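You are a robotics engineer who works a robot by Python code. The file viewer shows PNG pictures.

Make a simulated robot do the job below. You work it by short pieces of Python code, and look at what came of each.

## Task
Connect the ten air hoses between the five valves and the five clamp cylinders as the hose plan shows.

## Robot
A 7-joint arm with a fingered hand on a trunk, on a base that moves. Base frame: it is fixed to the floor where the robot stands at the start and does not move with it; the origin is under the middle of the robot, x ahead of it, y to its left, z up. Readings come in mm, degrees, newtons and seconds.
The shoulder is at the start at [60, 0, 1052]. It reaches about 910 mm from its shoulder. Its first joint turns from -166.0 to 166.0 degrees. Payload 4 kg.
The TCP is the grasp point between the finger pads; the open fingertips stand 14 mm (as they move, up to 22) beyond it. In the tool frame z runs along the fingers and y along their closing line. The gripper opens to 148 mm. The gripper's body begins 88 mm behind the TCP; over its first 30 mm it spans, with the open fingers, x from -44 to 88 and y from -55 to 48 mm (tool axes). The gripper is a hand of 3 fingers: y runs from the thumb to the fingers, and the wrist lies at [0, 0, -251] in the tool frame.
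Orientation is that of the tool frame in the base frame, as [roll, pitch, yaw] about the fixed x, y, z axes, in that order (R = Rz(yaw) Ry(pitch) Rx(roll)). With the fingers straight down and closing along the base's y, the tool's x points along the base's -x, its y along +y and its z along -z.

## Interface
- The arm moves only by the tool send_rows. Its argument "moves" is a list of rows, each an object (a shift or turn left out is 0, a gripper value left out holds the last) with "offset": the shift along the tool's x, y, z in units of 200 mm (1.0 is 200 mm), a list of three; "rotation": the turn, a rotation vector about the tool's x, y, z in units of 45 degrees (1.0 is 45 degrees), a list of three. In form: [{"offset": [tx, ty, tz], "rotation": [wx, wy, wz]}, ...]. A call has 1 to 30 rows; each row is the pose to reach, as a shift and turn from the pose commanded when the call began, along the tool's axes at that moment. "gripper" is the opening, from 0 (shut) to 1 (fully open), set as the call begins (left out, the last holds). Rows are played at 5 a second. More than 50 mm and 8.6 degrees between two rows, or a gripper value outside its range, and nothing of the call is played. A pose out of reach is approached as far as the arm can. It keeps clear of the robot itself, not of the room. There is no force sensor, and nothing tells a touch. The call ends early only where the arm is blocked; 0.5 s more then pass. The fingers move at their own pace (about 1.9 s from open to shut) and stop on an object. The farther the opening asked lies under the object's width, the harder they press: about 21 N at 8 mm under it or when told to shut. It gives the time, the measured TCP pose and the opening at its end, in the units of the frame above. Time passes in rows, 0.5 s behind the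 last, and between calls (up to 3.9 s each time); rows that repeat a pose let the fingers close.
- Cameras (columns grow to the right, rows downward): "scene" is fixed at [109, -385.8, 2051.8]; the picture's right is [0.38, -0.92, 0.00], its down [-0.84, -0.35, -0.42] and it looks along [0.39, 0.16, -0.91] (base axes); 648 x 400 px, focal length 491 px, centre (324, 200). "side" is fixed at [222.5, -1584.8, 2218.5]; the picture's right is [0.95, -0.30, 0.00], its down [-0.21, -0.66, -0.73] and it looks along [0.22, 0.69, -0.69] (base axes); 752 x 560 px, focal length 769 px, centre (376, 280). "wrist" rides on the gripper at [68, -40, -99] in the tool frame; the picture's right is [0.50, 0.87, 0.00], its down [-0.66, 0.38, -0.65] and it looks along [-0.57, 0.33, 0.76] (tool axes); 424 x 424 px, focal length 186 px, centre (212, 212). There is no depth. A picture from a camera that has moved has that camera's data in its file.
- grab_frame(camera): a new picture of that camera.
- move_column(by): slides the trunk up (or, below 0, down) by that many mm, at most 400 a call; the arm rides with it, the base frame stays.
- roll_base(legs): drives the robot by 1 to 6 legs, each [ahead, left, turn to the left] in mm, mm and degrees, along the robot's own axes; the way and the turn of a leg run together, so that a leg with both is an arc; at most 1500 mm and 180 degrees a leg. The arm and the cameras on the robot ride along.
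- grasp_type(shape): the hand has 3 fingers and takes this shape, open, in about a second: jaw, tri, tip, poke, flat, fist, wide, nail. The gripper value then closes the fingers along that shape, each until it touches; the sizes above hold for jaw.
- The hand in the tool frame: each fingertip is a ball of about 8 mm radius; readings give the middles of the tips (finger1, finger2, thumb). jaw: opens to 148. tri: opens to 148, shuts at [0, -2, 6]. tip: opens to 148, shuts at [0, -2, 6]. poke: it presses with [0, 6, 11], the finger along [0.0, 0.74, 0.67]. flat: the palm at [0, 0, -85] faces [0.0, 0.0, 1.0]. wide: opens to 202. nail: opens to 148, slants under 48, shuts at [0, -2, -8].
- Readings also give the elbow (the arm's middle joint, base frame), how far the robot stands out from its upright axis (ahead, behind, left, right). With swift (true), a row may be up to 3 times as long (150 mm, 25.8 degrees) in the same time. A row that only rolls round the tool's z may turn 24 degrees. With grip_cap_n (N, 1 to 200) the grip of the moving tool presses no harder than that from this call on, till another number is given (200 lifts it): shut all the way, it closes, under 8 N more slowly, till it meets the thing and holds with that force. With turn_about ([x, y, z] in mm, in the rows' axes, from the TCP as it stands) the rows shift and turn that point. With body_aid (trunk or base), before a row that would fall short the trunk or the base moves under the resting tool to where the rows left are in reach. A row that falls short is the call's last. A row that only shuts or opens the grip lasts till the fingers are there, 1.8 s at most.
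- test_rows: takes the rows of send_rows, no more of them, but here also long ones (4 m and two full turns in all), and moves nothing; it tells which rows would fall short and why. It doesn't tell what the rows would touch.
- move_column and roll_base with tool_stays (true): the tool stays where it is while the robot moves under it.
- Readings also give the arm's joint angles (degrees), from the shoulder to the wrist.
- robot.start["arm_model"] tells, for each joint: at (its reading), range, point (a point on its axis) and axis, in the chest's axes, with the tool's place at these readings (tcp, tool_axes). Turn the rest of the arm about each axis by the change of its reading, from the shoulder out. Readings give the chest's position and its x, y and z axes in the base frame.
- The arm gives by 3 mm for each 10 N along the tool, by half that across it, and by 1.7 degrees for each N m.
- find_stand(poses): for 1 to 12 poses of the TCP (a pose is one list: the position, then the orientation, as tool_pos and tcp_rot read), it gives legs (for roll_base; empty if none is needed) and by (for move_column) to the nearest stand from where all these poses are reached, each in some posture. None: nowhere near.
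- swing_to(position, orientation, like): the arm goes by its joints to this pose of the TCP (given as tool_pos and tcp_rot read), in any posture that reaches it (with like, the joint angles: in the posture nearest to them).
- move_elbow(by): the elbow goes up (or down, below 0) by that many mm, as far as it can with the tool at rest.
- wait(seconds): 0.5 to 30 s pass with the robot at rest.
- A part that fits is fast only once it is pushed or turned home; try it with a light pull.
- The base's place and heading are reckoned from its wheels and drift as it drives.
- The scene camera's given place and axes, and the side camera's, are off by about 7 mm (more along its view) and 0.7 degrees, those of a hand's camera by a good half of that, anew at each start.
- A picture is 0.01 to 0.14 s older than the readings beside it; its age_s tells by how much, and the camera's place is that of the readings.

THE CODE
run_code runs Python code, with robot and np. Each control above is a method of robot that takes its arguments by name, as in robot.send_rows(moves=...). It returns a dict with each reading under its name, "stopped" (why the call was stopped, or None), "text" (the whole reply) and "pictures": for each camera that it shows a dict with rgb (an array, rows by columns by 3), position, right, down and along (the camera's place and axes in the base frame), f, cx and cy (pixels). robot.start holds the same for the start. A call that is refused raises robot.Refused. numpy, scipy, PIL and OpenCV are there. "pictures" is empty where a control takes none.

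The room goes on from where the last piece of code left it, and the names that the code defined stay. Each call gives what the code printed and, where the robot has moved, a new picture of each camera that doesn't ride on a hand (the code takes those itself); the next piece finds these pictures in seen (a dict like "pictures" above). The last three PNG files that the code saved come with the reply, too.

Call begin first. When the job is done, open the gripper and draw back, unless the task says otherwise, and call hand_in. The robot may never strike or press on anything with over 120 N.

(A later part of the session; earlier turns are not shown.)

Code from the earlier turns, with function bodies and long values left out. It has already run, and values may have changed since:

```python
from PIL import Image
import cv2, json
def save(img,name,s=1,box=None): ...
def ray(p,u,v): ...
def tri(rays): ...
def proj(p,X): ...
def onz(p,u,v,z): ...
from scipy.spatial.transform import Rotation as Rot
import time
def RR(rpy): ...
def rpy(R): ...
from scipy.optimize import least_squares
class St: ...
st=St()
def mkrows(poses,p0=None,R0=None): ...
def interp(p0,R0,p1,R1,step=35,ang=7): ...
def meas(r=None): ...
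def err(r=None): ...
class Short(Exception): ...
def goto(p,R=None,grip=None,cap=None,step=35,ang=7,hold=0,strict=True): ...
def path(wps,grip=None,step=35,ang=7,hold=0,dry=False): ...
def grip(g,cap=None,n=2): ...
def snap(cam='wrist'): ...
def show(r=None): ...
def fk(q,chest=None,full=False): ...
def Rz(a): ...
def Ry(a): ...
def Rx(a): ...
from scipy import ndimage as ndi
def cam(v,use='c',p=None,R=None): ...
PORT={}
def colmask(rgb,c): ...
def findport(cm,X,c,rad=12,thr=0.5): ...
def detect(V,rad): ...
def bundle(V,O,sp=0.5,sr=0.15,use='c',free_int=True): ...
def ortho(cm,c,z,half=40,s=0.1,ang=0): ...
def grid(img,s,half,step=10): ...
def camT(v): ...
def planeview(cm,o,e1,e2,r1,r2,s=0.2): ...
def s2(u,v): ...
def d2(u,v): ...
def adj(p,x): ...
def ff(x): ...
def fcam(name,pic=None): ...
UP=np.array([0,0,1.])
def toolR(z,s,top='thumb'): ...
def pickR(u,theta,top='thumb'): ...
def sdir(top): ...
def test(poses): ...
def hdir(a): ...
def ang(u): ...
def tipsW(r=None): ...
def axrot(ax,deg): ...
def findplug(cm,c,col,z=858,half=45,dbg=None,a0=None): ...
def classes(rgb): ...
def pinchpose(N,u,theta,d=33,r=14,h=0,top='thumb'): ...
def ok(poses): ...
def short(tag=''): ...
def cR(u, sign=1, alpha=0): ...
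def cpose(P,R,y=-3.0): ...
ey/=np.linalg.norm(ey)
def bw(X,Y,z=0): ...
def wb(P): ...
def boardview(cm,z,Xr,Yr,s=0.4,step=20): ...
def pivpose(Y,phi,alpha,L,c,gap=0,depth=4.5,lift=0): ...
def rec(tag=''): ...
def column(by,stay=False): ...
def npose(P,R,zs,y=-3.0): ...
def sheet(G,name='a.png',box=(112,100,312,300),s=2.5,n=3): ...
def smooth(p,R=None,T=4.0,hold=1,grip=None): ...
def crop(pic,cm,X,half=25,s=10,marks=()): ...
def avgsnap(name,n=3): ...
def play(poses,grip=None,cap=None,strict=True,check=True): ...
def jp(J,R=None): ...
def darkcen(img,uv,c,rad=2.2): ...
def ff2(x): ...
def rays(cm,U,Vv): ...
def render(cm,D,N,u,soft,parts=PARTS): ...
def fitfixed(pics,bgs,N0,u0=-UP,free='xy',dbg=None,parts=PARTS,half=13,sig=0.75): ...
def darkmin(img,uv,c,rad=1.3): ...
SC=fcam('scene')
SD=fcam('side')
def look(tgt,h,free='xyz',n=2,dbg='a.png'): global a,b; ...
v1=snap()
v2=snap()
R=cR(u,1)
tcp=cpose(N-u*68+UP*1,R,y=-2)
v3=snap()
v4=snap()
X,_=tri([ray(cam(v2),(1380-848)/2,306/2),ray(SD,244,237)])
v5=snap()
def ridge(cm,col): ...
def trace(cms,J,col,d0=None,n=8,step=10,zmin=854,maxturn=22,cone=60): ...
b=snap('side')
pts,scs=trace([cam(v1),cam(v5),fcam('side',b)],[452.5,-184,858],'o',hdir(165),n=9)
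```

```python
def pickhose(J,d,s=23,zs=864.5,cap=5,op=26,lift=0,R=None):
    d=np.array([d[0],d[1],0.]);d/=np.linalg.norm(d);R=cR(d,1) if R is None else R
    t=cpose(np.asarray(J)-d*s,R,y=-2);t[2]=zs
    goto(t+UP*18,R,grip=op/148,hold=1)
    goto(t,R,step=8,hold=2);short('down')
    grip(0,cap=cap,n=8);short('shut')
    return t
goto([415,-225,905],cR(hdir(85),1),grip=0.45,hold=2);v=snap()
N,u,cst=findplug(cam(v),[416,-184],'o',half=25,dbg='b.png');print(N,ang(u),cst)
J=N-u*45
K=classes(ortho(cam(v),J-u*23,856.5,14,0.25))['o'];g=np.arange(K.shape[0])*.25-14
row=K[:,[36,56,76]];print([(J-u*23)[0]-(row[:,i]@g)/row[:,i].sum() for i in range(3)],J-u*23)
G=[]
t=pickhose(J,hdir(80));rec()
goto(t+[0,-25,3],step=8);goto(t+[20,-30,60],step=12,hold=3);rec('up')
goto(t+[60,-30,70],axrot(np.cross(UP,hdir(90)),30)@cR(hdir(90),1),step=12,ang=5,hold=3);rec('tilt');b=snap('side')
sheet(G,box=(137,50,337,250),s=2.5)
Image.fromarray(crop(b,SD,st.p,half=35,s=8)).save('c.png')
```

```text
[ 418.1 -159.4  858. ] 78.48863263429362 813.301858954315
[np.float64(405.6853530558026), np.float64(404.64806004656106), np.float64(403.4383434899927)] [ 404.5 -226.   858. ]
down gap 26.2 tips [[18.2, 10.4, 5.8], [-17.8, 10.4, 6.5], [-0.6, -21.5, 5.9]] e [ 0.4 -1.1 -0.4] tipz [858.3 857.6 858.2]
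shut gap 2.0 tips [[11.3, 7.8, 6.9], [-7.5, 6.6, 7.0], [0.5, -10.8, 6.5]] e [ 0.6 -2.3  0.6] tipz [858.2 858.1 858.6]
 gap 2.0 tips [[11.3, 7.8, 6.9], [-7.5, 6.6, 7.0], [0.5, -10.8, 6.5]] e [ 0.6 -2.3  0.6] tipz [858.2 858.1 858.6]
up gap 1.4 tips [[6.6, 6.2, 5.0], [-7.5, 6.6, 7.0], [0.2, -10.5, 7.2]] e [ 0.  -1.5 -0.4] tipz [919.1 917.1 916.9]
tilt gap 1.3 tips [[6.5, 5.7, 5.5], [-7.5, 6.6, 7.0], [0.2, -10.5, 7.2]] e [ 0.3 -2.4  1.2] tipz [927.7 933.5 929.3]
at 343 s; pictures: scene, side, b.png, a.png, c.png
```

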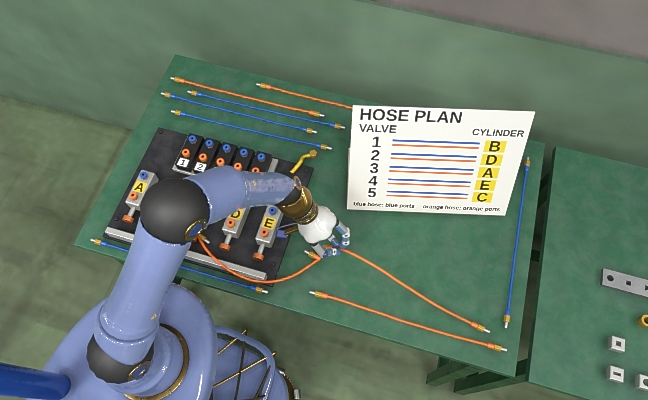

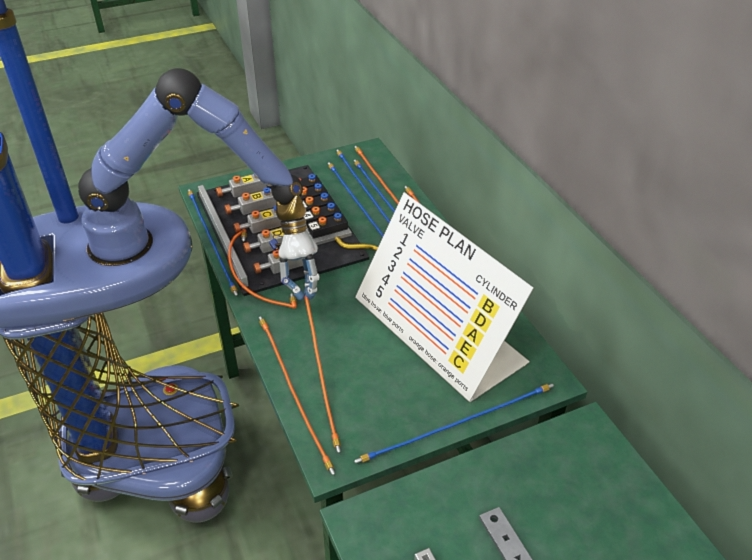

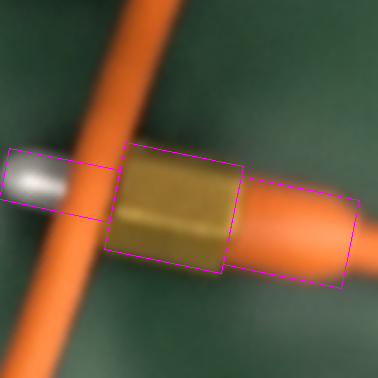

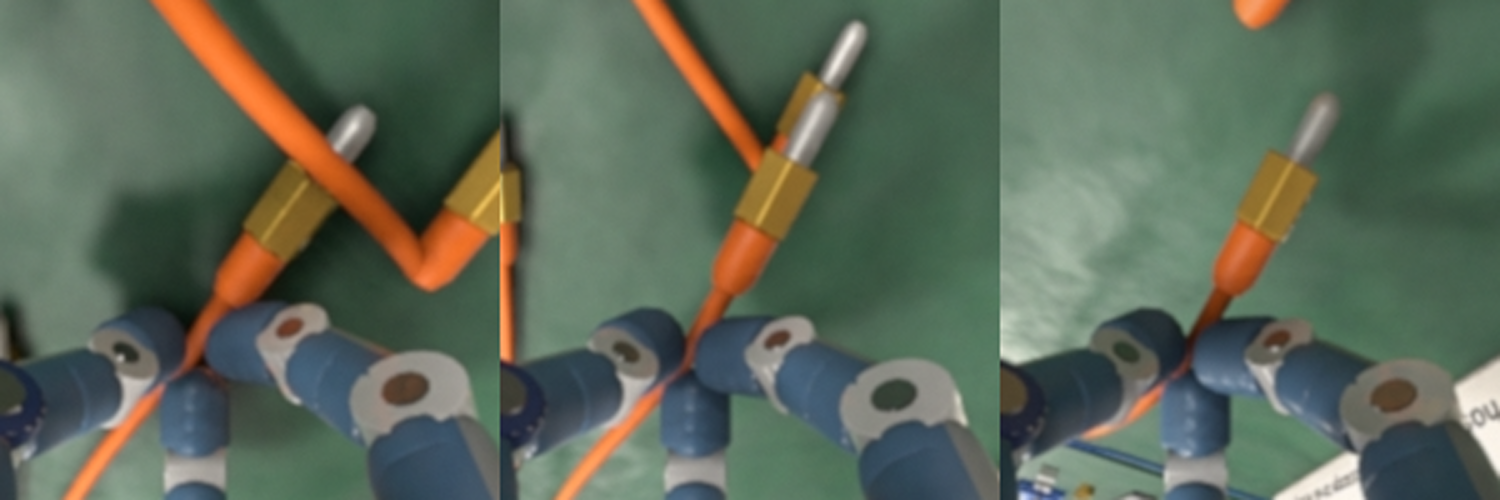

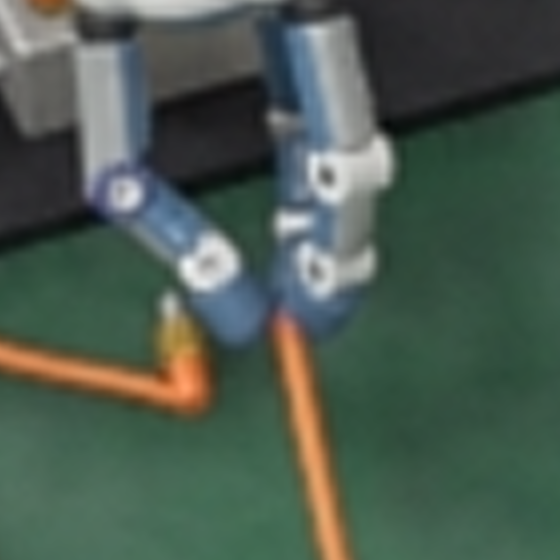

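```python
PARTSW=[('s',0.3,2,2.3),('s',2,15,3.4),('g',15,31,7.0),('c',31,42,6.0),('c',42,45,5.3),('c',45,47,4.4)]
LJ=45.
def perp(u):
    w1=np.cross(u,[0.13,1,0.21]);w1/=np.linalg.norm(w1);return w1,np.cross(u,w1)
def fitwrist(cm,J0,u0,col,sJ=(4,1.5,2),axesJ=np.eye(3),su=40,dbg=None,search=True,wsteel=0.6,half=None):
    K=classes(cm['rgb']);J0=np.asarray(J0,float);u0=np.asarray(u0,float)/np.linalg.norm(u0)
    w1,w2=perp(u0)
    def pose(x):
        u=Rot.from_rotvec(np.radians(w1*x[3]+w2*x[4])).apply(u0);J=J0+np.asarray(axesJ)@x[:3];return J,u
    def mk(c,h):
        c=np.round(c).astype(int);us=np.arange(max(0,c[0]-h),min(424,c[0]+h+1));vs=np.arange(max(0,c[1]-h),min(424,c[1]+h+1))
        U,Vv=np.meshgrid(us,vs);return rays(cm,U,Vv),{k:K[k][Vv,U] for k in K}
    def res(x,D,Kk,m,soft):
        J,u=pose(x);o=render(cm,D,J+u*LJ,u,soft,PARTSW)
        return np.concatenate([((o['g']-Kk['g'])*m).ravel(),((o['c']-Kk[col])*m).ravel(),(wsteel*(o['s']-Kk['s'])*m).ravel()])
    x=np.zeros(5)
    if search:
        D,Kk=mk(proj(cm,J0+u0*22),70);D=D[::2,::2];Kk={k:q[::2,::2] for k,q in Kk.items()}
        def sc(x):
            J,u=pose(x);o=render(cm,D,J+u*LJ,u,0.8,PARTSW)
            return (o['g']*(1-2*Kk['g'])).sum()+(o['c']*(1-2*Kk[col])).sum()+0.4*(o['s']*(1-2*Kk['s'])).sum()
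        g=np.linspace(-su,su,9)
        c=[np.array([dx,0,0,a_,b_]) for dx in(-sJ[0],0,sJ[0]) for a_ in g for b_ in g];x=min(c,key=sc).astype(float)
    for soft,pad in((0.9,8),(0.4,3)):
        J,u=pose(x);D,Kk=mk(proj(cm,J+u*22),55)
        m=sum(render(cm,D,J+u*LJ,u,0.4,[('c',-pad,15,3.5+pad),('c',15,45,7+pad)]).values())
        sel=m>0.05;D=D[sel];Kk={k:q[sel] for k,q in Kk.items()};m=m[sel]
        f=lambda x:np.concatenate([res(x,D,Kk,m,soft),x[:3]/np.array(sJ)*1.0,x[3:]/su])
        r=least_squares(f,x,jac=lambda x:np.stack([(f(x+e*.1)-f(x-e*.1))/.2 for e in np.eye(5)],1),max_nfev=25);x=r.x
    J,u=pose(x);o=render(cm,D,J+u*LJ,u,0.4,PARTSW)
    q={k:round(float((o[k]*Kk[kk]).sum()/(o[k].sum()+1e-6)),2) for k,kk in(('g','g'),('c',col),('s','s'))}
    im=overlay(cm,J,u)
    if dbg: Image.fromarray(im).save(dbg)
    return J,u,q,im
def overlay(cm,J,u,half=45,s=5,marks=()):
    c=proj(cm,J+u*22);im=crop(cm,cm,J+u*22,half,s,marks)
    g=np.arange(2*half*s)/s-half;U,Vv=np.meshgrid(c[0]+g,c[1]+g);o=render(cm,rays(cm,U,Vv),J+u*LJ,u,0.05,PARTSW)
    for k in 'sgc':
        cs,_=cv2.findContours((o[k]>0.5).astype(np.uint8),cv2.RETR_LIST,cv2.CHAIN_APPROX_NONE)
        for cc in cs: 
            for pt in cc[::3,0]: im[pt[1],pt[0]]=(255,255,255)
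    return im
ims=[]
for g in G:
    t0=time.time();J,u,q,im=fitwrist(camT(g),[23,-2,8],[1,0,0.2],'o');ims.append(im);print(J,u.round(2).tolist(),'droop',np.degrees(np.arcsin(u[2])).round(1),'tip',J+u*LJ,q,round(time.time()-t0,1))
Image.fromarray(np.hstack(ims)).save('a.png')
```

```text
[23.7 -4.5  3.8] [0.94, 0.14, 0.31] droop 17.9 tip [66.   1.9 17.7] {'g': 0.85, 'c': 0.91, 's': 0.33} 2.9
[24.2 -4.  10.6] [0.89, 0.04, 0.46] droop 27.2 tip [64.2 -2.  31.2] {'g': 0.82, 'c': 0.85, 's': 0.69} 3.0
[23.7 -3.6 11.7] [0.9, 0.04, 0.43] droop 25.5 tip [64.3 -1.6 31. ] {'g': 0.84, 'c': 0.85, 's': 0.62} 3.0
at 343 s; pictures: a.png
```

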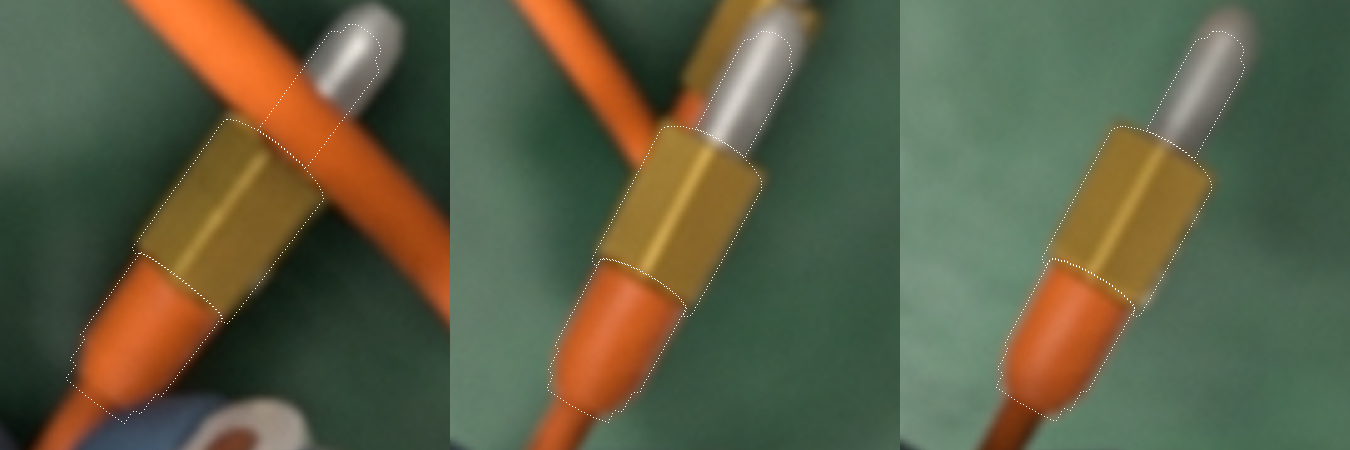

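```python
Jt=np.array([24,-3.5,9.5])
def foldpose(Wp,u,slope,alpha,back=0,up=0):
    # Wp: point at the foot of the wall; u: horizontal, into the wall
    S=np.asarray(Wp)-u*(3.5+back)+UP*(3.5+up);s=np.radians(slope)
    J=S+41.5*(-np.cos(s)*u+np.sin(s)*UP)
    R=axrot(np.cross(UP,u),alpha)@cR(u,1)
    return J-R@Jt,R
Wp=bw(-15,-234,851);G=[]
goto(*foldpose(Wp,ey,40,30,back=15,up=35),step=20)
goto(*foldpose(Wp,ey,40,30,back=12),step=8,hold=1);rec('tip down')
goto(*foldpose(Wp,ey,40,30),step=6,hold=1);rec('wall')
play([foldpose(Wp,ey,s_,al,up=1) for s_,al in zip(np.linspace(40,65,6),np.linspace(30,15,6))]);rec('65')
play([foldpose(Wp,ey,s_,al,up=1) for s_,al in zip(np.linspace(65,92,6),np.linspace(15,0,6))]);rec('92')
goto(*foldpose(Wp,ey,92,0,back=15,up=3),step=6,hold=1);rec('back')
goto(*foldpose(Wp,ey,92,0,back=30,up=30),step=10,hold=3);rec('up')
sheet(G,box=(137,50,337,250),s=2.5)
```

```text
tip down gap 1.3 tips [[6.5, 5.7, 5.5], [-7.5, 6.6, 7.0], [0.2, -10.5, 7.2]] e [-0.4 -2.3 -0.9] tipz [892.5 898.2 894.1]
wall gap 1.3 tips [[6.5, 5.7, 5.5], [-7.5, 6.6, 7.0], [0.2, -10.5, 7.2]] e [ 1.6 -2.8 -0.9] tipz [892.5 898.2 894.2]
65 gap 1.3 tips [[6.5, 5.7, 5.5], [-7.5, 6.6, 7.0], [0.2, -10.5, 7.2]] e [ 0.7 -3.1  0.5] tipz [902.  904.2 902. ]
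92 gap 1.5 tips [[7.9, 5.0, 5.0], [-6.4, 6.4, 6.1], [0.2, -10.5, 7.2]] e [ 1.5 -2.5  1.1] tipz [902.6 901.5 900.3]
back gap 1.4 tips [[6.0, 5.9, 4.8], [-6.4, 6.4, 6.1], [-0.8, -10.4, 6.7]] e [-0.3 -3.2 -0.8] tipz [902.9 901.6 900.9]
up gap 0.7 tips [[4.9, 4.1, 4.9], [-6.4, 5.1, 5.9], [-0.8, -10.4, 6.7]] e [-1.2 -2.5 -0.9] tipz [929.7 928.7 927.8]
at 353 s; pictures: scene, side, a.png
```

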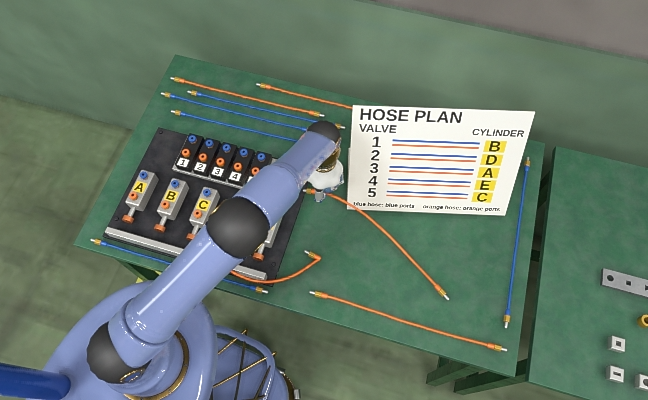

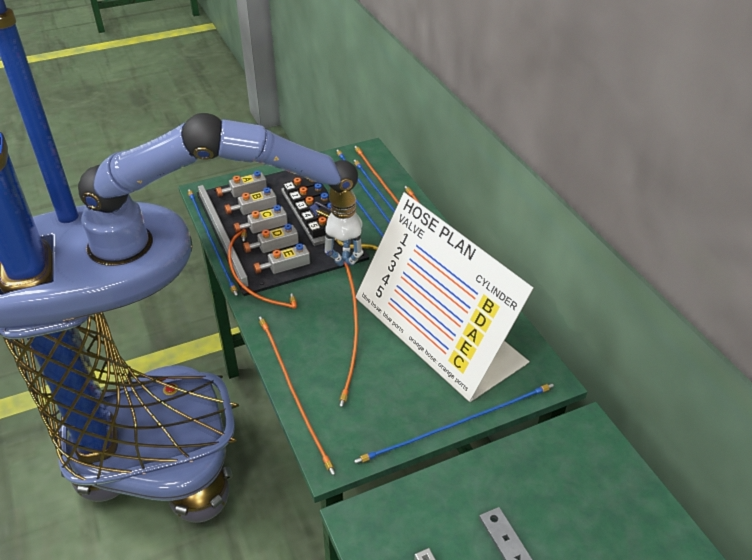

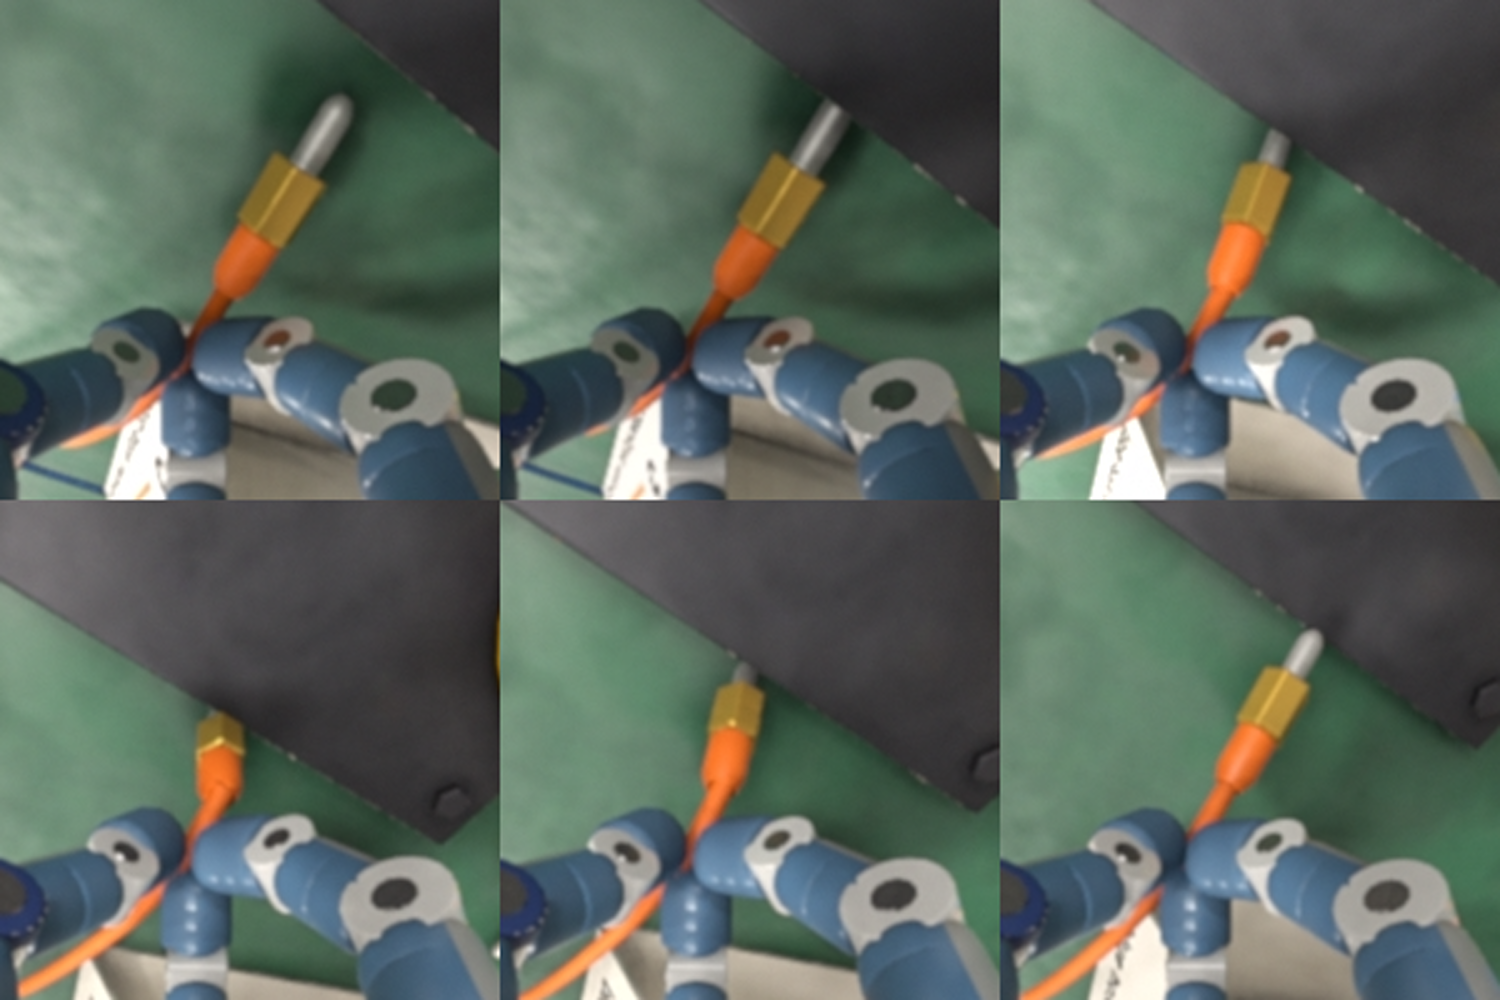

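```python
R=cR(ey,1)
goto(bw(-110,-330,915),R,step=15);goto(bw(-110,-325,880),R,step=10);goto(bw(-110,-335,865.5),R,step=6,hold=1);grip(26/148,n=2)
goto(bw(-110,-325,905),R,grip=0.45,hold=2);v=snap()
N,u,cst=findplug(cam(v),bw(-110,-285),'o',half=45,dbg='b.png');print(N,ang(u),cst)
def hosedir(cm,J,col,a0,z=857,s0=12,s1=34,rng=60):
    K=ndi.gaussian_filter(classes(cm['rgb'])[col],1.5);best=[]
    for a_ in np.arange(a0-rng,a0+rng+.1,1.):
        P=np.array([J[0],J[1],z])-hdir(a_)*np.arange(s0,s1,2.)[:,None];uv=proj(cm,P)
        best.append((ndi.map_coordinates(K,[uv[:,1],uv[:,0]],order=1).mean(),a_))
    b_=np.array(best);w=np.clip(b_[:,0]-0.8*b_[:,0].max(),0,None)*(abs(b_[:,1]-b_[np.argmax(b_[:,0]),1])<15)
    return hdir((w@b_[:,1])/w.sum()),b_[:,0].max()
J=N-u*45;d,sc_=hosedir(cam(v),J,'o',ang(u));print(ang(d),sc_)
G=[]
t=pickhose(J,d);rec()
goto(t+UP*60,step=12,hold=1);rec('up')
for g in G:
    J_,u_,q,im=fitwrist(camT(g),[23,-2,8],[1,0,0.2],'o');print(J_,u_.round(2).tolist(),q)
sheet(G,box=(137,50,337,250),s=2.5)
```

```text
[ 512.9 -117.7  858. ] 89.43331353881855 250.39961374488163
84.6817264380967 0.9978479743003845
down gap 25.7 tips [[17.8, 10.3, 5.4], [-18.0, 9.9, 4.7], [-0.2, -21.0, 6.3]] e [ 0.5 -2.7  0.4] tipz [859.5 860.3 858.5]
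shut gap 0.0 tips [[10.4, 6.3, 6.7], [-10.0, 6.0, 6.6], [0.1, -9.7, 6.9]] e [ 0.2 -2.3  1.5] tipz [859.3 859.4 859.1]
 gap 0.0 tips [[10.4, 6.3, 6.7], [-10.0, 6.0, 6.6], [0.1, -9.7, 6.9]] e [ 0.2 -2.3  1.5] tipz [859.3 859.4 859.1]
up gap 0.0 tips [[10.4, 6.3, 6.7], [-10.0, 6.0, 6.6], [0.1, -9.7, 6.9]] e [-0.9 -3.  -0.7] tipz [917.1 917.2 916.9]
[20.6 -5.8  5.1] [0.95, -0.01, 0.3] {'g': 0.9, 'c': 0.89, 's': 0.8}
[20.9 -5.9  5.9] [0.92, -0.13, 0.37] {'g': 0.89, 'c': 0.9, 's': 0.78}
at 366 s; pictures: scene, side, b.png, a.png
```

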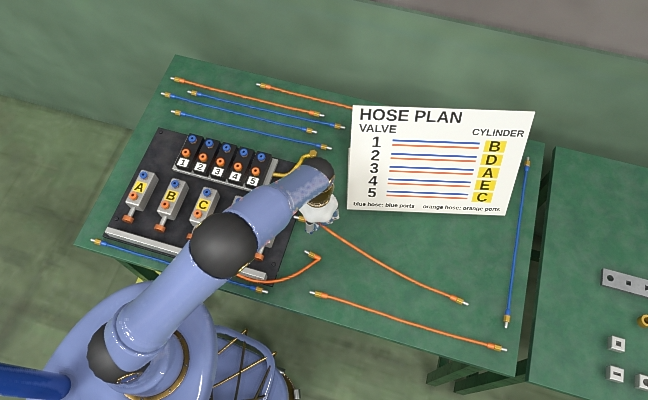

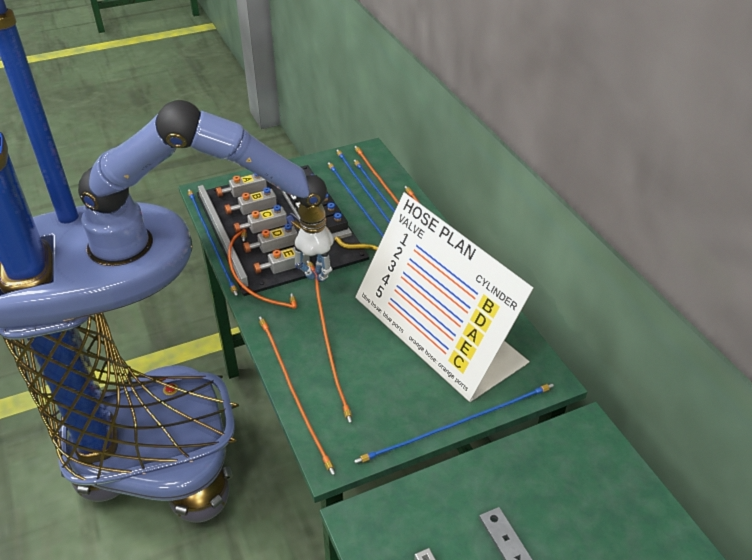

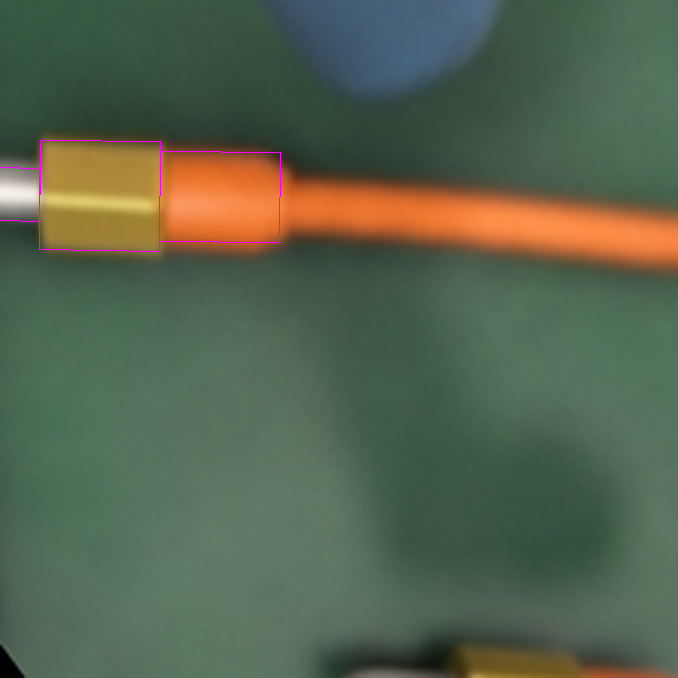

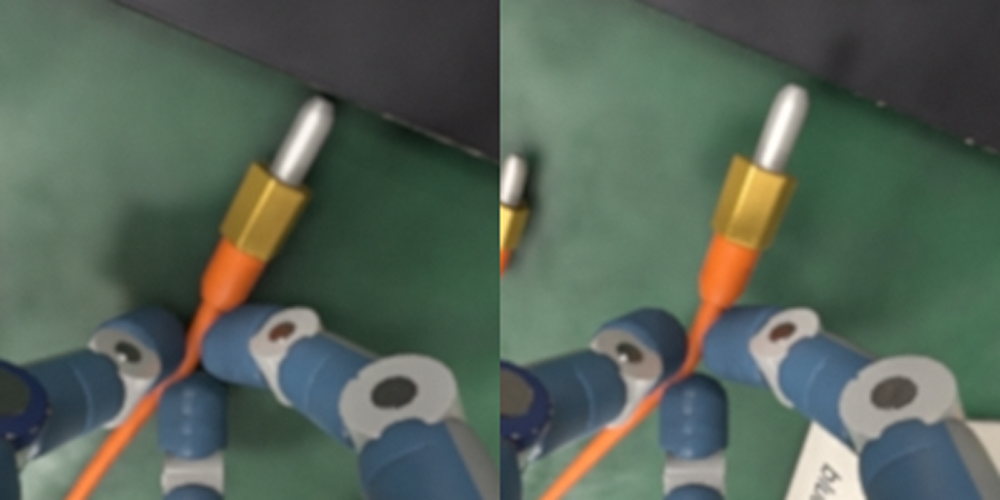

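```python
st.p=st.p+np.array([0.2,-2.5,0])
def tiltR(u,al): return axrot(np.cross(UP,u),al)@cR(u,1)
def tipimg(v,col,J0,u0):
    # image ray (tool frame) through the centre of the nose's round end
    cm=camT(v);J,u,q,im=fitwrist(cm,J0,u0,col,su=25)
    K=classes(v['rgb'])['s'];s_=np.arange(33,56,.25);uv=proj(cm,J+u*s_[:,None]);pr=ndi.map_coordinates(K,[uv[:,1],uv[:,0]],order=1)
    e=s_[np.where(pr>0.4)[0].max()] if (pr>0.4).any() else 45
    return J,u,e,im
Jt=np.array([21.5,-3.5,8.5]);G=[];ims=[]
R=tiltR(ey,45)
for H in (55,44,42,40,38,36,34):
    goto(bw(-110,-300,851+H)-R@Jt,R,step=12,hold=1);g=snap();G.append(g)
    J,u,e,im=tipimg(g,'o',Jt,[1,-.1,.35]);ims.append(im)
    uv=proj(camT(g),J+u*(e-3.5));S=onz(cam(g,'t'),*uv,854.5);St_=g['tR'].T@(S-g['tp'])
    print(H,err()[0],J,u.round(2).tolist(),e,uv,'S if on bench',St_,np.linalg.norm(St_-Jt).round(1),st.last['fingertips'])
goto(bw(-110,-300,851+70)-R@Jt,R,step=12,hold=1);g=snap();J,u,e,im=tipimg(g,'o',Jt,[1,-.1,.35]);ims.append(im);print(proj(camT(g),J+u*(e-3.5)))
save(np.vstack([np.hstack(ims[:4]),np.hstack(ims[4:])]),'a.png',0.8)
```

```text
55 [ 0.5  0.2 -0.6] [19.9 -5.2  9.4] [0.92, -0.12, 0.38] 47.75 [251.6  92.6] S if on bench [59.9 -6.8 42.1] 51.1 [[8.7, 6.1, 6.3], [-9.7, 7.2, 7.5], [0.1, -9.7, 6.9]]
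44 [-0.2  1.9 -1.5] [20.1 -5.3  9.1] [0.93, -0.11, 0.35] 47.0 [252.5  93.3] S if on bench [ 60.5 -10.3  24.3] 42.7 [[8.7, 6.1, 6.3], [-9.7, 7.2, 7.5], [0.1, -9.7, 6.9]]
42 [ 1.   2.4 -2.3] [20.2 -5.3  8.7] [0.92, -0.11, 0.36] 46.75 [252.2  94. ] S if on bench [ 60.3 -11.2  20.7] 41.4 [[8.7, 6.1, 6.3], [-9.7, 7.2, 7.5], [0.1, -9.7, 6.9]]
40 [ 1.7  0.7 -1.4] [20.2 -5.5  8.4] [0.92, -0.11, 0.37] 46.75 [252.2  94.2] S if on bench [ 60.3 -11.5  19.1] 41.0 [[8.7, 6.1, 6.3], [-9.7, 7.2, 7.5], [0.1, -9.7, 6.9]]
38 [ 0.6  1.1 -1.3] [20.2 -5.4  8.7] [0.93, -0.12, 0.36] 46.75 [252.2  93.8] S if on bench [ 60.6 -12.4  16.1] 40.8 [[8.7, 6.1, 6.3], [-9.7, 7.2, 7.5], [0.1, -9.7, 6.9]]
36 [-0.1  1.7 -2.2] [20.2 -5.5  8. ] [0.92, -0.11, 0.38] 47.0 [252.   93.9] S if on bench [ 60.6 -13.5  11.8] 40.5 [[8.7, 6.1, 6.3], [-9.7, 7.2, 7.5], [0.1, -9.7, 6.9]]
34 [-0.1  0.  -1. ] [19.7 -5.4  8.1] [0.93, -0.11, 0.36] 47.0 [252.5  94.7] S if on bench [ 60.5 -13.3  10.8] 40.3 [[8.7, 6.1, 6.3], [-9.7, 7.2, 7.5], [0.1, -9.7, 6.9]]
[252.5  92.4]
at 373 s; pictures: scene, side, a.png
```

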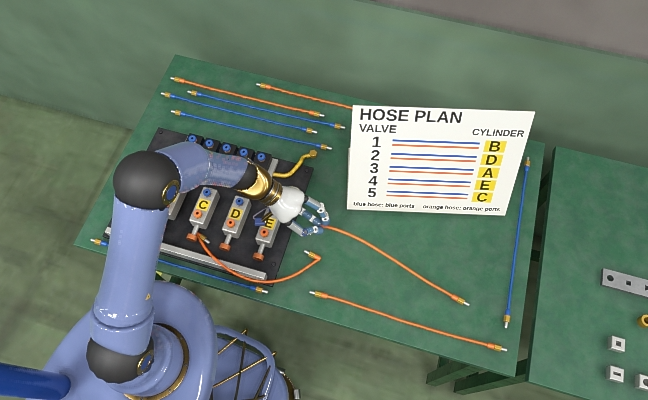

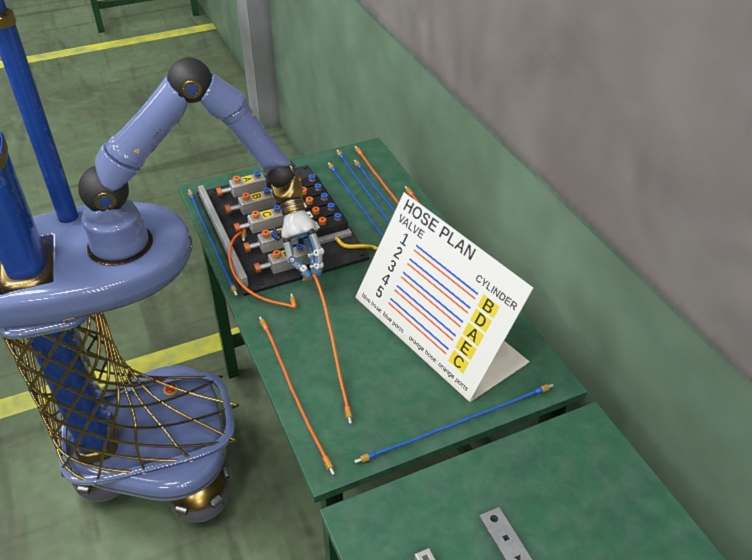

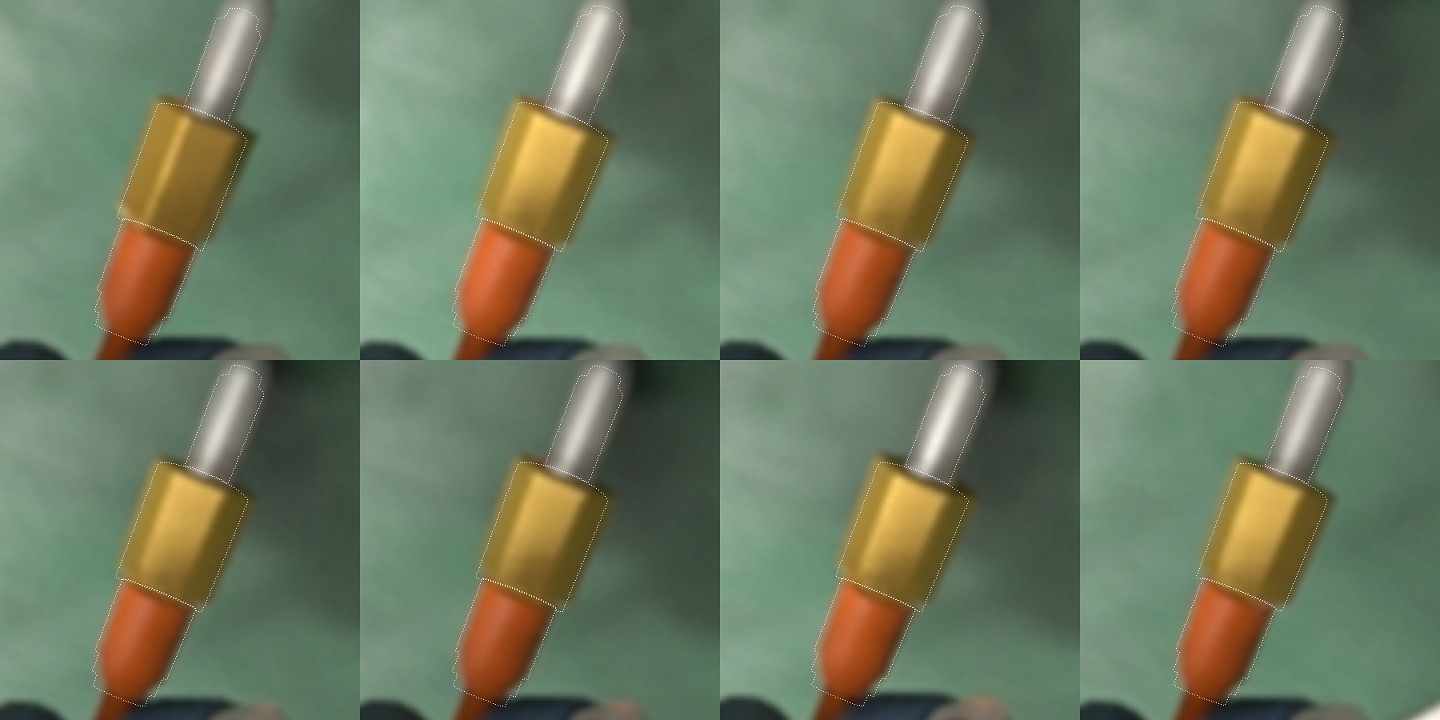

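```python
R=cR(ey,1)
goto(bw(-110,-335,915),R,step=15);goto(bw(-110,-335,865.5),R,step=8,hold=1);grip(26/148,n=2)
goto(bw(-110,-335,1000),R,grip=0.5,hold=1)
st.TR=np.eye(3);st.Tt=np.zeros(3)
def meas(r=None):
    r=r or st.last
    return st.TR@np.array(r['tool_pos'])+st.Tt,st.TR@RR(r['tcp_rot'])
def drive(legs,stay=False):
    r=robot.roll_base(legs=legs,tool_stays=stay);st.last=r
    if r['stopped']: print(r['text'])
    st.p,st.R=meas();print('base',r['robot x, y, heading']);return r
def pnp(v,rad=10,keys=None,use='c',quiet=False):
    p,R=(v['cp'],v['cR']) if use=='c' else (v['tp'],v['tR'])
    x=np.zeros(6);obs=[]
    for rd in (rad,4):
        cm=cam(v,p=p+x[:3],R=Rot.from_rotvec(np.radians(x[3:])).as_matrix()@R);obs=[]
        for k in keys or PORT:
            f=findport(cm,PORT[k],k[1],rd)
            if f is not None: obs.append((PORT[k],f[0]))
        if len(obs)<2: return None
        X=np.array([o[0] for o in obs]);U=np.array([o[1] for o in obs])
        g=lambda x:np.concatenate([((proj(cam(v,p=p+x[:3],R=Rot.from_rotvec(np.radians(x[3:])).as_matrix()@R),X)-U)/0.15).ravel(),x[:2]/5,[x[2]/1.5],x[3:5]/0.2,[x[5]/0.7]])
        r=least_squares(g,x,loss='soft_l1');x=r.x
    if not quiet: print('pnp n',len(obs),'d',x.round(2).tolist(),'rms',np.sqrt((r.fun[:2*len(obs)]**2).mean()).round(2)*0.15)
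    return p+x[:3],Rot.from_rotvec(np.radians(x[3:])).as_matrix()@R,len(obs)
def register(poses):
    dp=[];dr=[];tp=[];tr=[]
    for p,R in poses:
        goto(p,R,hold=2);v=snap();o=pnp(v,rad=14)
        if o is None: print('no ports');continue
        dp.append(o[0]-v['cp']);dr.append(Rot.from_matrix(o[1]@v['cR'].T).as_rotvec());tp.append((v['tp'],o[0]));tr.append(Rot.from_matrix(o[1]@v['tR'].T).as_rotvec()[2])
    if not dp: return
    st.p=st.p+np.mean(dp,0);st.R=Rot.from_rotvec(np.mean(dr,0)).as_matrix()@st.R
    Q=Rz(np.degrees(np.mean(tr)));t=np.mean([b_-Q@a_ for a_,b_ in tp],0);t[2]=0
    st.TR=Q@st.TR;st.Tt=Q@st.Tt+t;print('T',ang(st.TR[:,0]).round(2),st.Tt)
goto([430,-100,1020],cR(hdir(130),1))
drive([[23,-198,0]])
register([([470,-50,1010],cR(hdir(130),1)),([500,20,1010],cR(hdir(150),1)),([480,60,1020],cR(hdir(170),1))])
show()
goto([470,-300,1000],cR(hdir(-100),1) if False else cR(hdir(160),1))
for yw in (-90,):
    print(test(interp(st.p,st.R,[490,-560,920],cR(hdir(yw),1),60,20)))
```

```text
base [25.1, -194.1, -0.1]
pnp n 7 d [2.17, -1.79, -0.88, 0.0, 0.06, -0.38] rms 0.0345
pnp n 13 d [1.7, -1.39, -1.13, -0.04, 0.01, -0.19] rms 0.036
pnp n 16 d [2.13, -2.49, -2.16, -0.13, -0.08, -0.04] rms 0.027
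T -0.0 [-0.5 -0.9  0. ]
t 388.2 pos [482.4, 58.4, 1017.3] rot [-179.8, 0.3, 169.9] gap 73.7 tips [[39.1, 22.6, 6.7], [-39.5, 21.7, 6.8], [-0.3, -45.6, 6.3]] q [4.9, 38.2, 52.6, 98.0, -34.3, 61.3, -21.0] err [-0.1 -0.6 -1.3] [-0.2 -0.3  0.1]
would fall short: row 6 (row 6: joint 7 at its end (1 is at the shoulder); short by 13.0 mm and 5.0 degrees; another posture of the arm reaches the last pose; with body_aid the robot looks for a place from which the rows are in reach)
fingertips at the last pose, as now bent (base frame): [[468.0, -598.0, 915.0], [468.0, -520.0, 915.0], [535.0, -559.0, 915.0]]
at 391 s; pictures: scene, side
```

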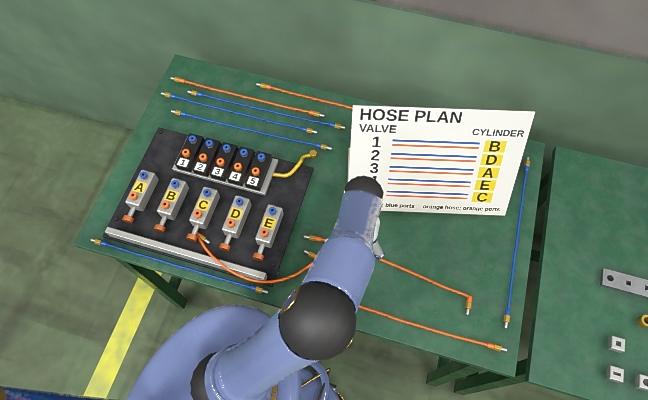

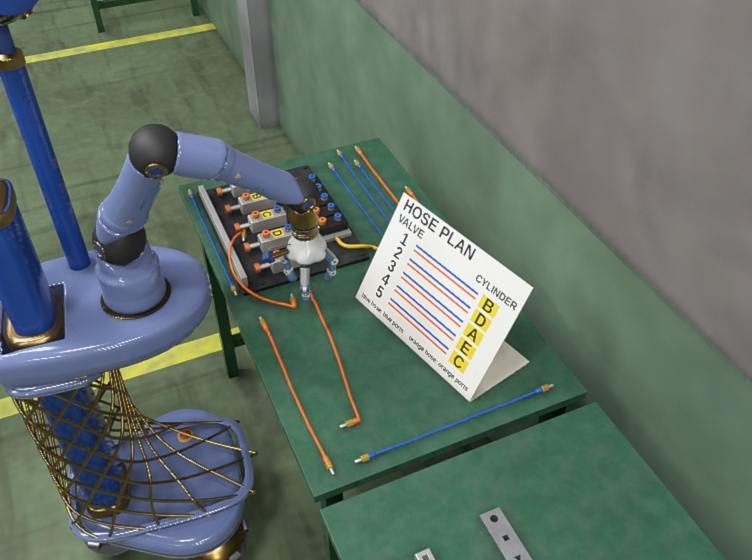

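```python
def turn_path(p1,R1,long=False,step=40,ang_=7.5):
    # turn about the vertical the short or the long way, the rest by interpolation
    a0=ang(st.R[:,0]);a1=ang(R1[:,0]);d=(a1-a0+180)%360-180
    if long: d=d-360*np.sign(d)
    Rm=Rz(-d)@R1;rv=Rot.from_matrix(st.R.T@Rm).as_rotvec();p1=np.asarray(p1,float)
    n=max(1,int(np.ceil(max(np.linalg.norm(p1-st.p)/step,(abs(d)+np.degrees(np.linalg.norm(rv)))/ang_))))
    return [(st.p+(p1-st.p)*i/n,Rz(d*i/n)@st.R@Rot.from_rotvec(rv*i/n).as_matrix()) for i in range(1,n+1)]
def feas(ps):
    n=len(ps);idx=sorted(set(list(range(0,n,max(1,int(np.ceil(n/28)))))+[n-1]));t=test([ps[i] for i in idx]);return t.startswith('every row is in reach'),t.split('\n')[0]
def move(p1,R1,grip=None,hold=1,step=40,ang_=7.5,order=(False,True)):
    for long in order:
        ps=turn_path(p1,R1,long,step,ang_);o,t=feas(ps)
        if o: return play(ps+ps[-1:]*hold,grip,check=False)
        print('long' if long else 'short',t[:200])
    raise Short()
c=onz(SC,469,305,858);print(c)
move([c[0]+5,c[1]+25,930],cR(hdir(-80),1),grip=0.5,hold=2,order=(True,False));show();v=snap()
N,u,cst=findplug(cam(v),c,'o',half=45,dbg='b.png');print(N,ang(u),cst)
J=N-u*45;d,sc_=hosedir(cam(v),J,'o',-85,s1=44);print(ang(d),sc_)
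```

```text
[ 477.  -605.7  858. ]
long would fall short: row 13, 14, 15, 16, 17 (row 13: joint 7 at its end (1 is at the shoulder); short by 3.0 mm and 62.0 degrees; another posture of the arm reaches the last pose; with body_aid the robot
short would fall short: row 16, 17 (row 16: joint 7 at its end (1 is at the shoulder); short by 18.0 mm and 8.0 degrees; another posture of the arm reaches the last pose; with body_aid the robot looks for a
Traceback (most recent call last):
  File "code49", line 18, in <module>
    move([c[0]+5,c[1]+25,930],cR(hdir(-80),1),grip=0.5,hold=2,order=(True,False));show();v=snap()
    ~~~~^^^^^^^^^^^^^^^^^^^^^^^^^^^^^^^^^^^^^^^^^^^^^^^^^^^^^^^^^^^^^^^^^^^^^^^^^
  File "code49", line 16, in move
    raise Short()
Short
at 391 s; pictures: scene, side
```

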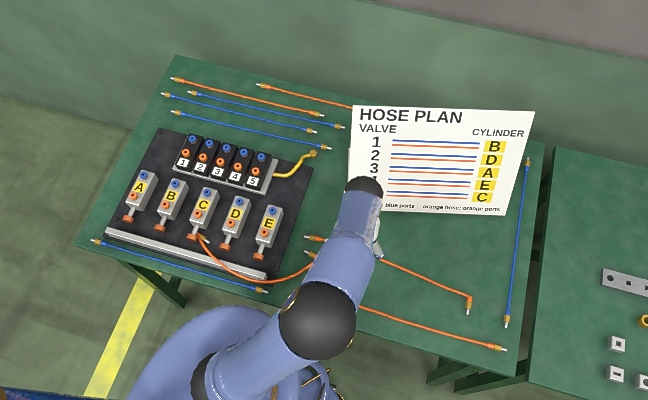

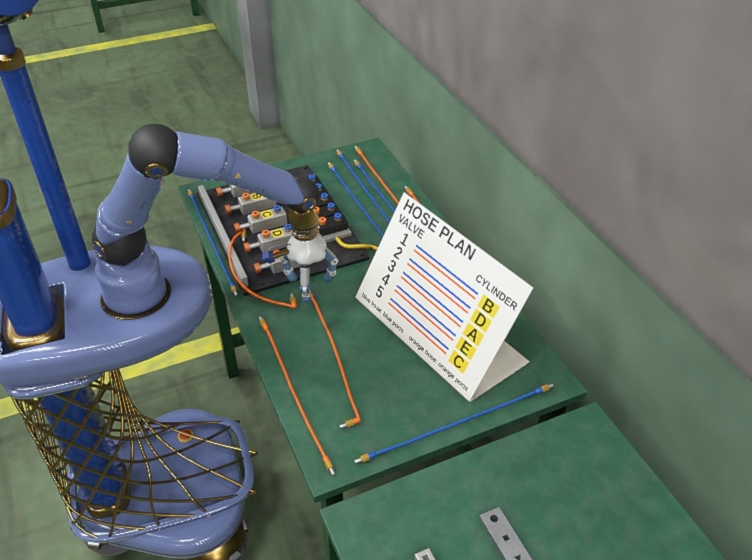

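```python
def elbowup(by=300):
    try: r=robot.move_elbow(by=by);st.last=r
    except robot.Refused as e: print('elbow',e)
show();elbowup();show();print(st.last['text'])
move([c[0]+5,c[1]+25,930],cR(hdir(-80),1),grip=0.5,hold=2,order=(True,False));show();v=snap()
N,u,cst=findplug(cam(v),c,'o',half=45,dbg='b.png');print(N,ang(u),cst)
J=N-u*45;d,sc_=hosedir(cam(v),J,'o',-85,s1=44);print(ang(d),sc_)
```

```text
t 390.9 pos [469.6, -297.4, 1002.2] rot [-180.0, 0.0, 160.4] gap 73.7 tips [[39.1, 22.6, 6.7], [-39.5, 21.7, 6.8], [-0.3, -45.6, 6.3]] q [58.2, 27.8, 52.6, 115.6, -28.7, 50.3, -60.2] err [-0.9  1.7  2.2] [-0.   0.   0.4]
t 391.8 pos [469.2, -297.3, 1000.9] rot [-180.0, 0.0, 160.3] gap 73.7 tips [[39.1, 22.6, 6.7], [-39.5, 21.7, 6.8], [-0.3, -45.6, 6.3]] q [41.1, 21.6, 30.8, 115.5, -15.0, 46.6, -72.1] err [-1.3  1.8  0.9] [-0.   0.   0.3]
t: 391.8
tool_pos: [469.2, -297.3, 1000.9]
tcp_rot: [-180.0, 0.0, 160.3]
finger_gap: 73.7
shape: jaw
fingertips: [[39.1, 22.6, 6.7], [-39.5, 21.7, 6.8], [-0.3, -45.6, 6.3]]
joint angles: [41.1, 21.6, 30.8, 115.5, -15.0, 46.6, -72.1]
elbow: [211.8, -279.7, 1451.2]
out of reach, approached as far as the arm can: row 1
trunk travel left (down, up): [-582.0, 8.0]
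robot x, y, heading: [25.1, -193.7, -0.1]
stands out: [524.0, 309.0, 307.0, 308.0]
chest position: [23.7, -192.8, 1146.2]
chest axes: [[1.0, -0.0007, -0.0001], [0.0007, 1.0, -0.0002], [0.0001, 0.0002, 1.0]]
long would fall short: row 13, 14, 15, 16, 17 (row 13: joint 7 at its end (1 is at the shoulder); short by 3.0 mm and 62.0 degrees; another posture of the arm reaches the last pose; with body_aid the robot
short would fall short: row 16, 17 (row 16: joint 7 at its end (1 is at the shoulder); short by 17.0 mm and 8.0 degrees; another posture of the arm reaches the last pose; with body_aid the robot looks for a
Traceback (most recent call last):
  File "code50", line 6, in <module>
    move([c[0]+5,c[1]+25,930],cR(hdir(-80),1),grip=0.5,hold=2,order=(True,False));show();v=snap()
    ~~~~^^^^^^^^^^^^^^^^^^^^^^^^^^^^^^^^^^^^^^^^^^^^^^^^^^^^^^^^^^^^^^^^^^^^^^^^^
  File "code49", line 16, in move
    raise Short()
Short
at 392 s; pictures: scene, side
```

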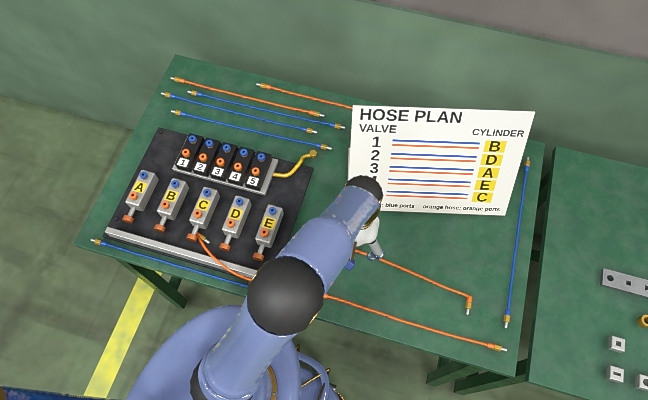

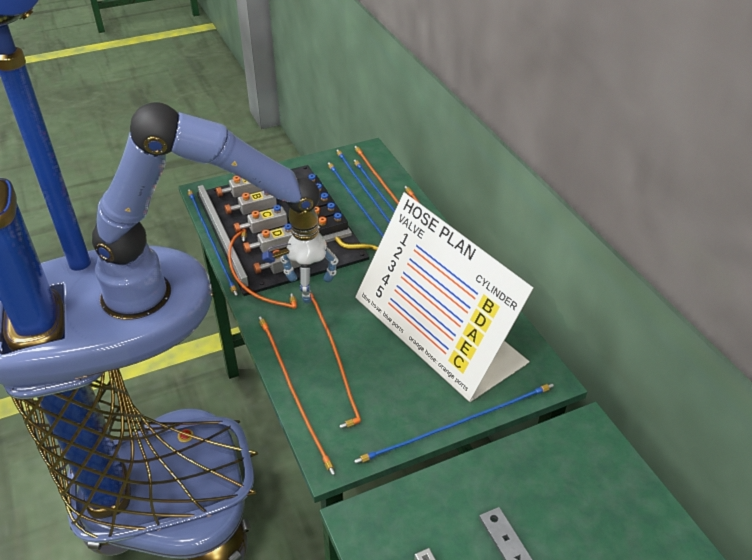

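```python
def mkrows(poses,p0=None,R0=None):
    p0=st.p if p0 is None else p0; R0=st.R if R0 is None else R0
    out=[];prev=np.zeros(3)
    for p,R in poses:
        rv=Rot.from_matrix(R0.T@R).as_rotvec();n=np.linalg.norm(rv)
        if n>1e-6:
            alt=rv*(n-2*np.pi)/n
            if np.linalg.norm(alt-prev)<np.linalg.norm(rv-prev): rv=alt
        prev=rv
        out.append({"offset":list(map(float,R0.T@(np.asarray(p)-p0)/200)),"rotation":list(map(float,np.degrees(rv)/45))})
    return out
def _play(poses,grip=None,cap=None,strict=True):
    i=0;first=True
    while i<len(poses):
        j=i+1
        while j<len(poses) and j-i<30 and np.degrees(Rot.from_matrix(st.R.T@poses[j][1]).magnitude())<130: j+=1
        ch=poses[i:j];kw={};i=j
        if first and grip is not None: kw['gripper']=float(grip)
        if first and cap is not None: kw['grip_cap_n']=cap
        first=False
        r=robot.send_rows(moves=mkrows(ch),**kw); st.last=r
        st.p,st.R=np.array(ch[-1][0],float),ch[-1][1]
        e,er=err()
        if r['stopped'] or 'out of reach' in r['text'] or np.linalg.norm(e)>15 or np.linalg.norm(er)>6:
            print('STOP/SHORT',r['stopped'],e,er,[l for l in r['text'].split('\n') if 'reach' in l or 'block' in l])
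            st.p,st.R=meas()
            if strict: raise Short()
            return r
    return r
move([c[0]+5,c[1]+25,930],cR(hdir(-80),1),grip=0.5,hold=2,order=(True,False));show();v=snap()
N,u,cst=findplug(cam(v),c,'o',half=45,dbg='b.png');print(N,ang(u),cst)
J=N-u*45;d,sc_=hosedir(cam(v),J,'o',-85,s1=44);print(ang(d),sc_)
```

```text
t 399.2 pos [483.6, -580.0, 931.0] rot [-179.9, -0.1, -80.0] gap 73.7 tips [[39.1, 22.6, 6.7], [-39.5, 21.7, 6.8], [-0.3, -45.6, 6.3]] q [26.2, 51.4, -29.1, 78.9, 27.2, 56.5, 108.8] err [ 1.  -0.2  1. ] [-0.1 -0.1 -0. ]
[ 451.5 -607.6  858. ] -171.95567112756146 267.22830798371075
-94.1941997709117 0.9818862080574036
at 399 s; pictures: scene, side, b.png
```

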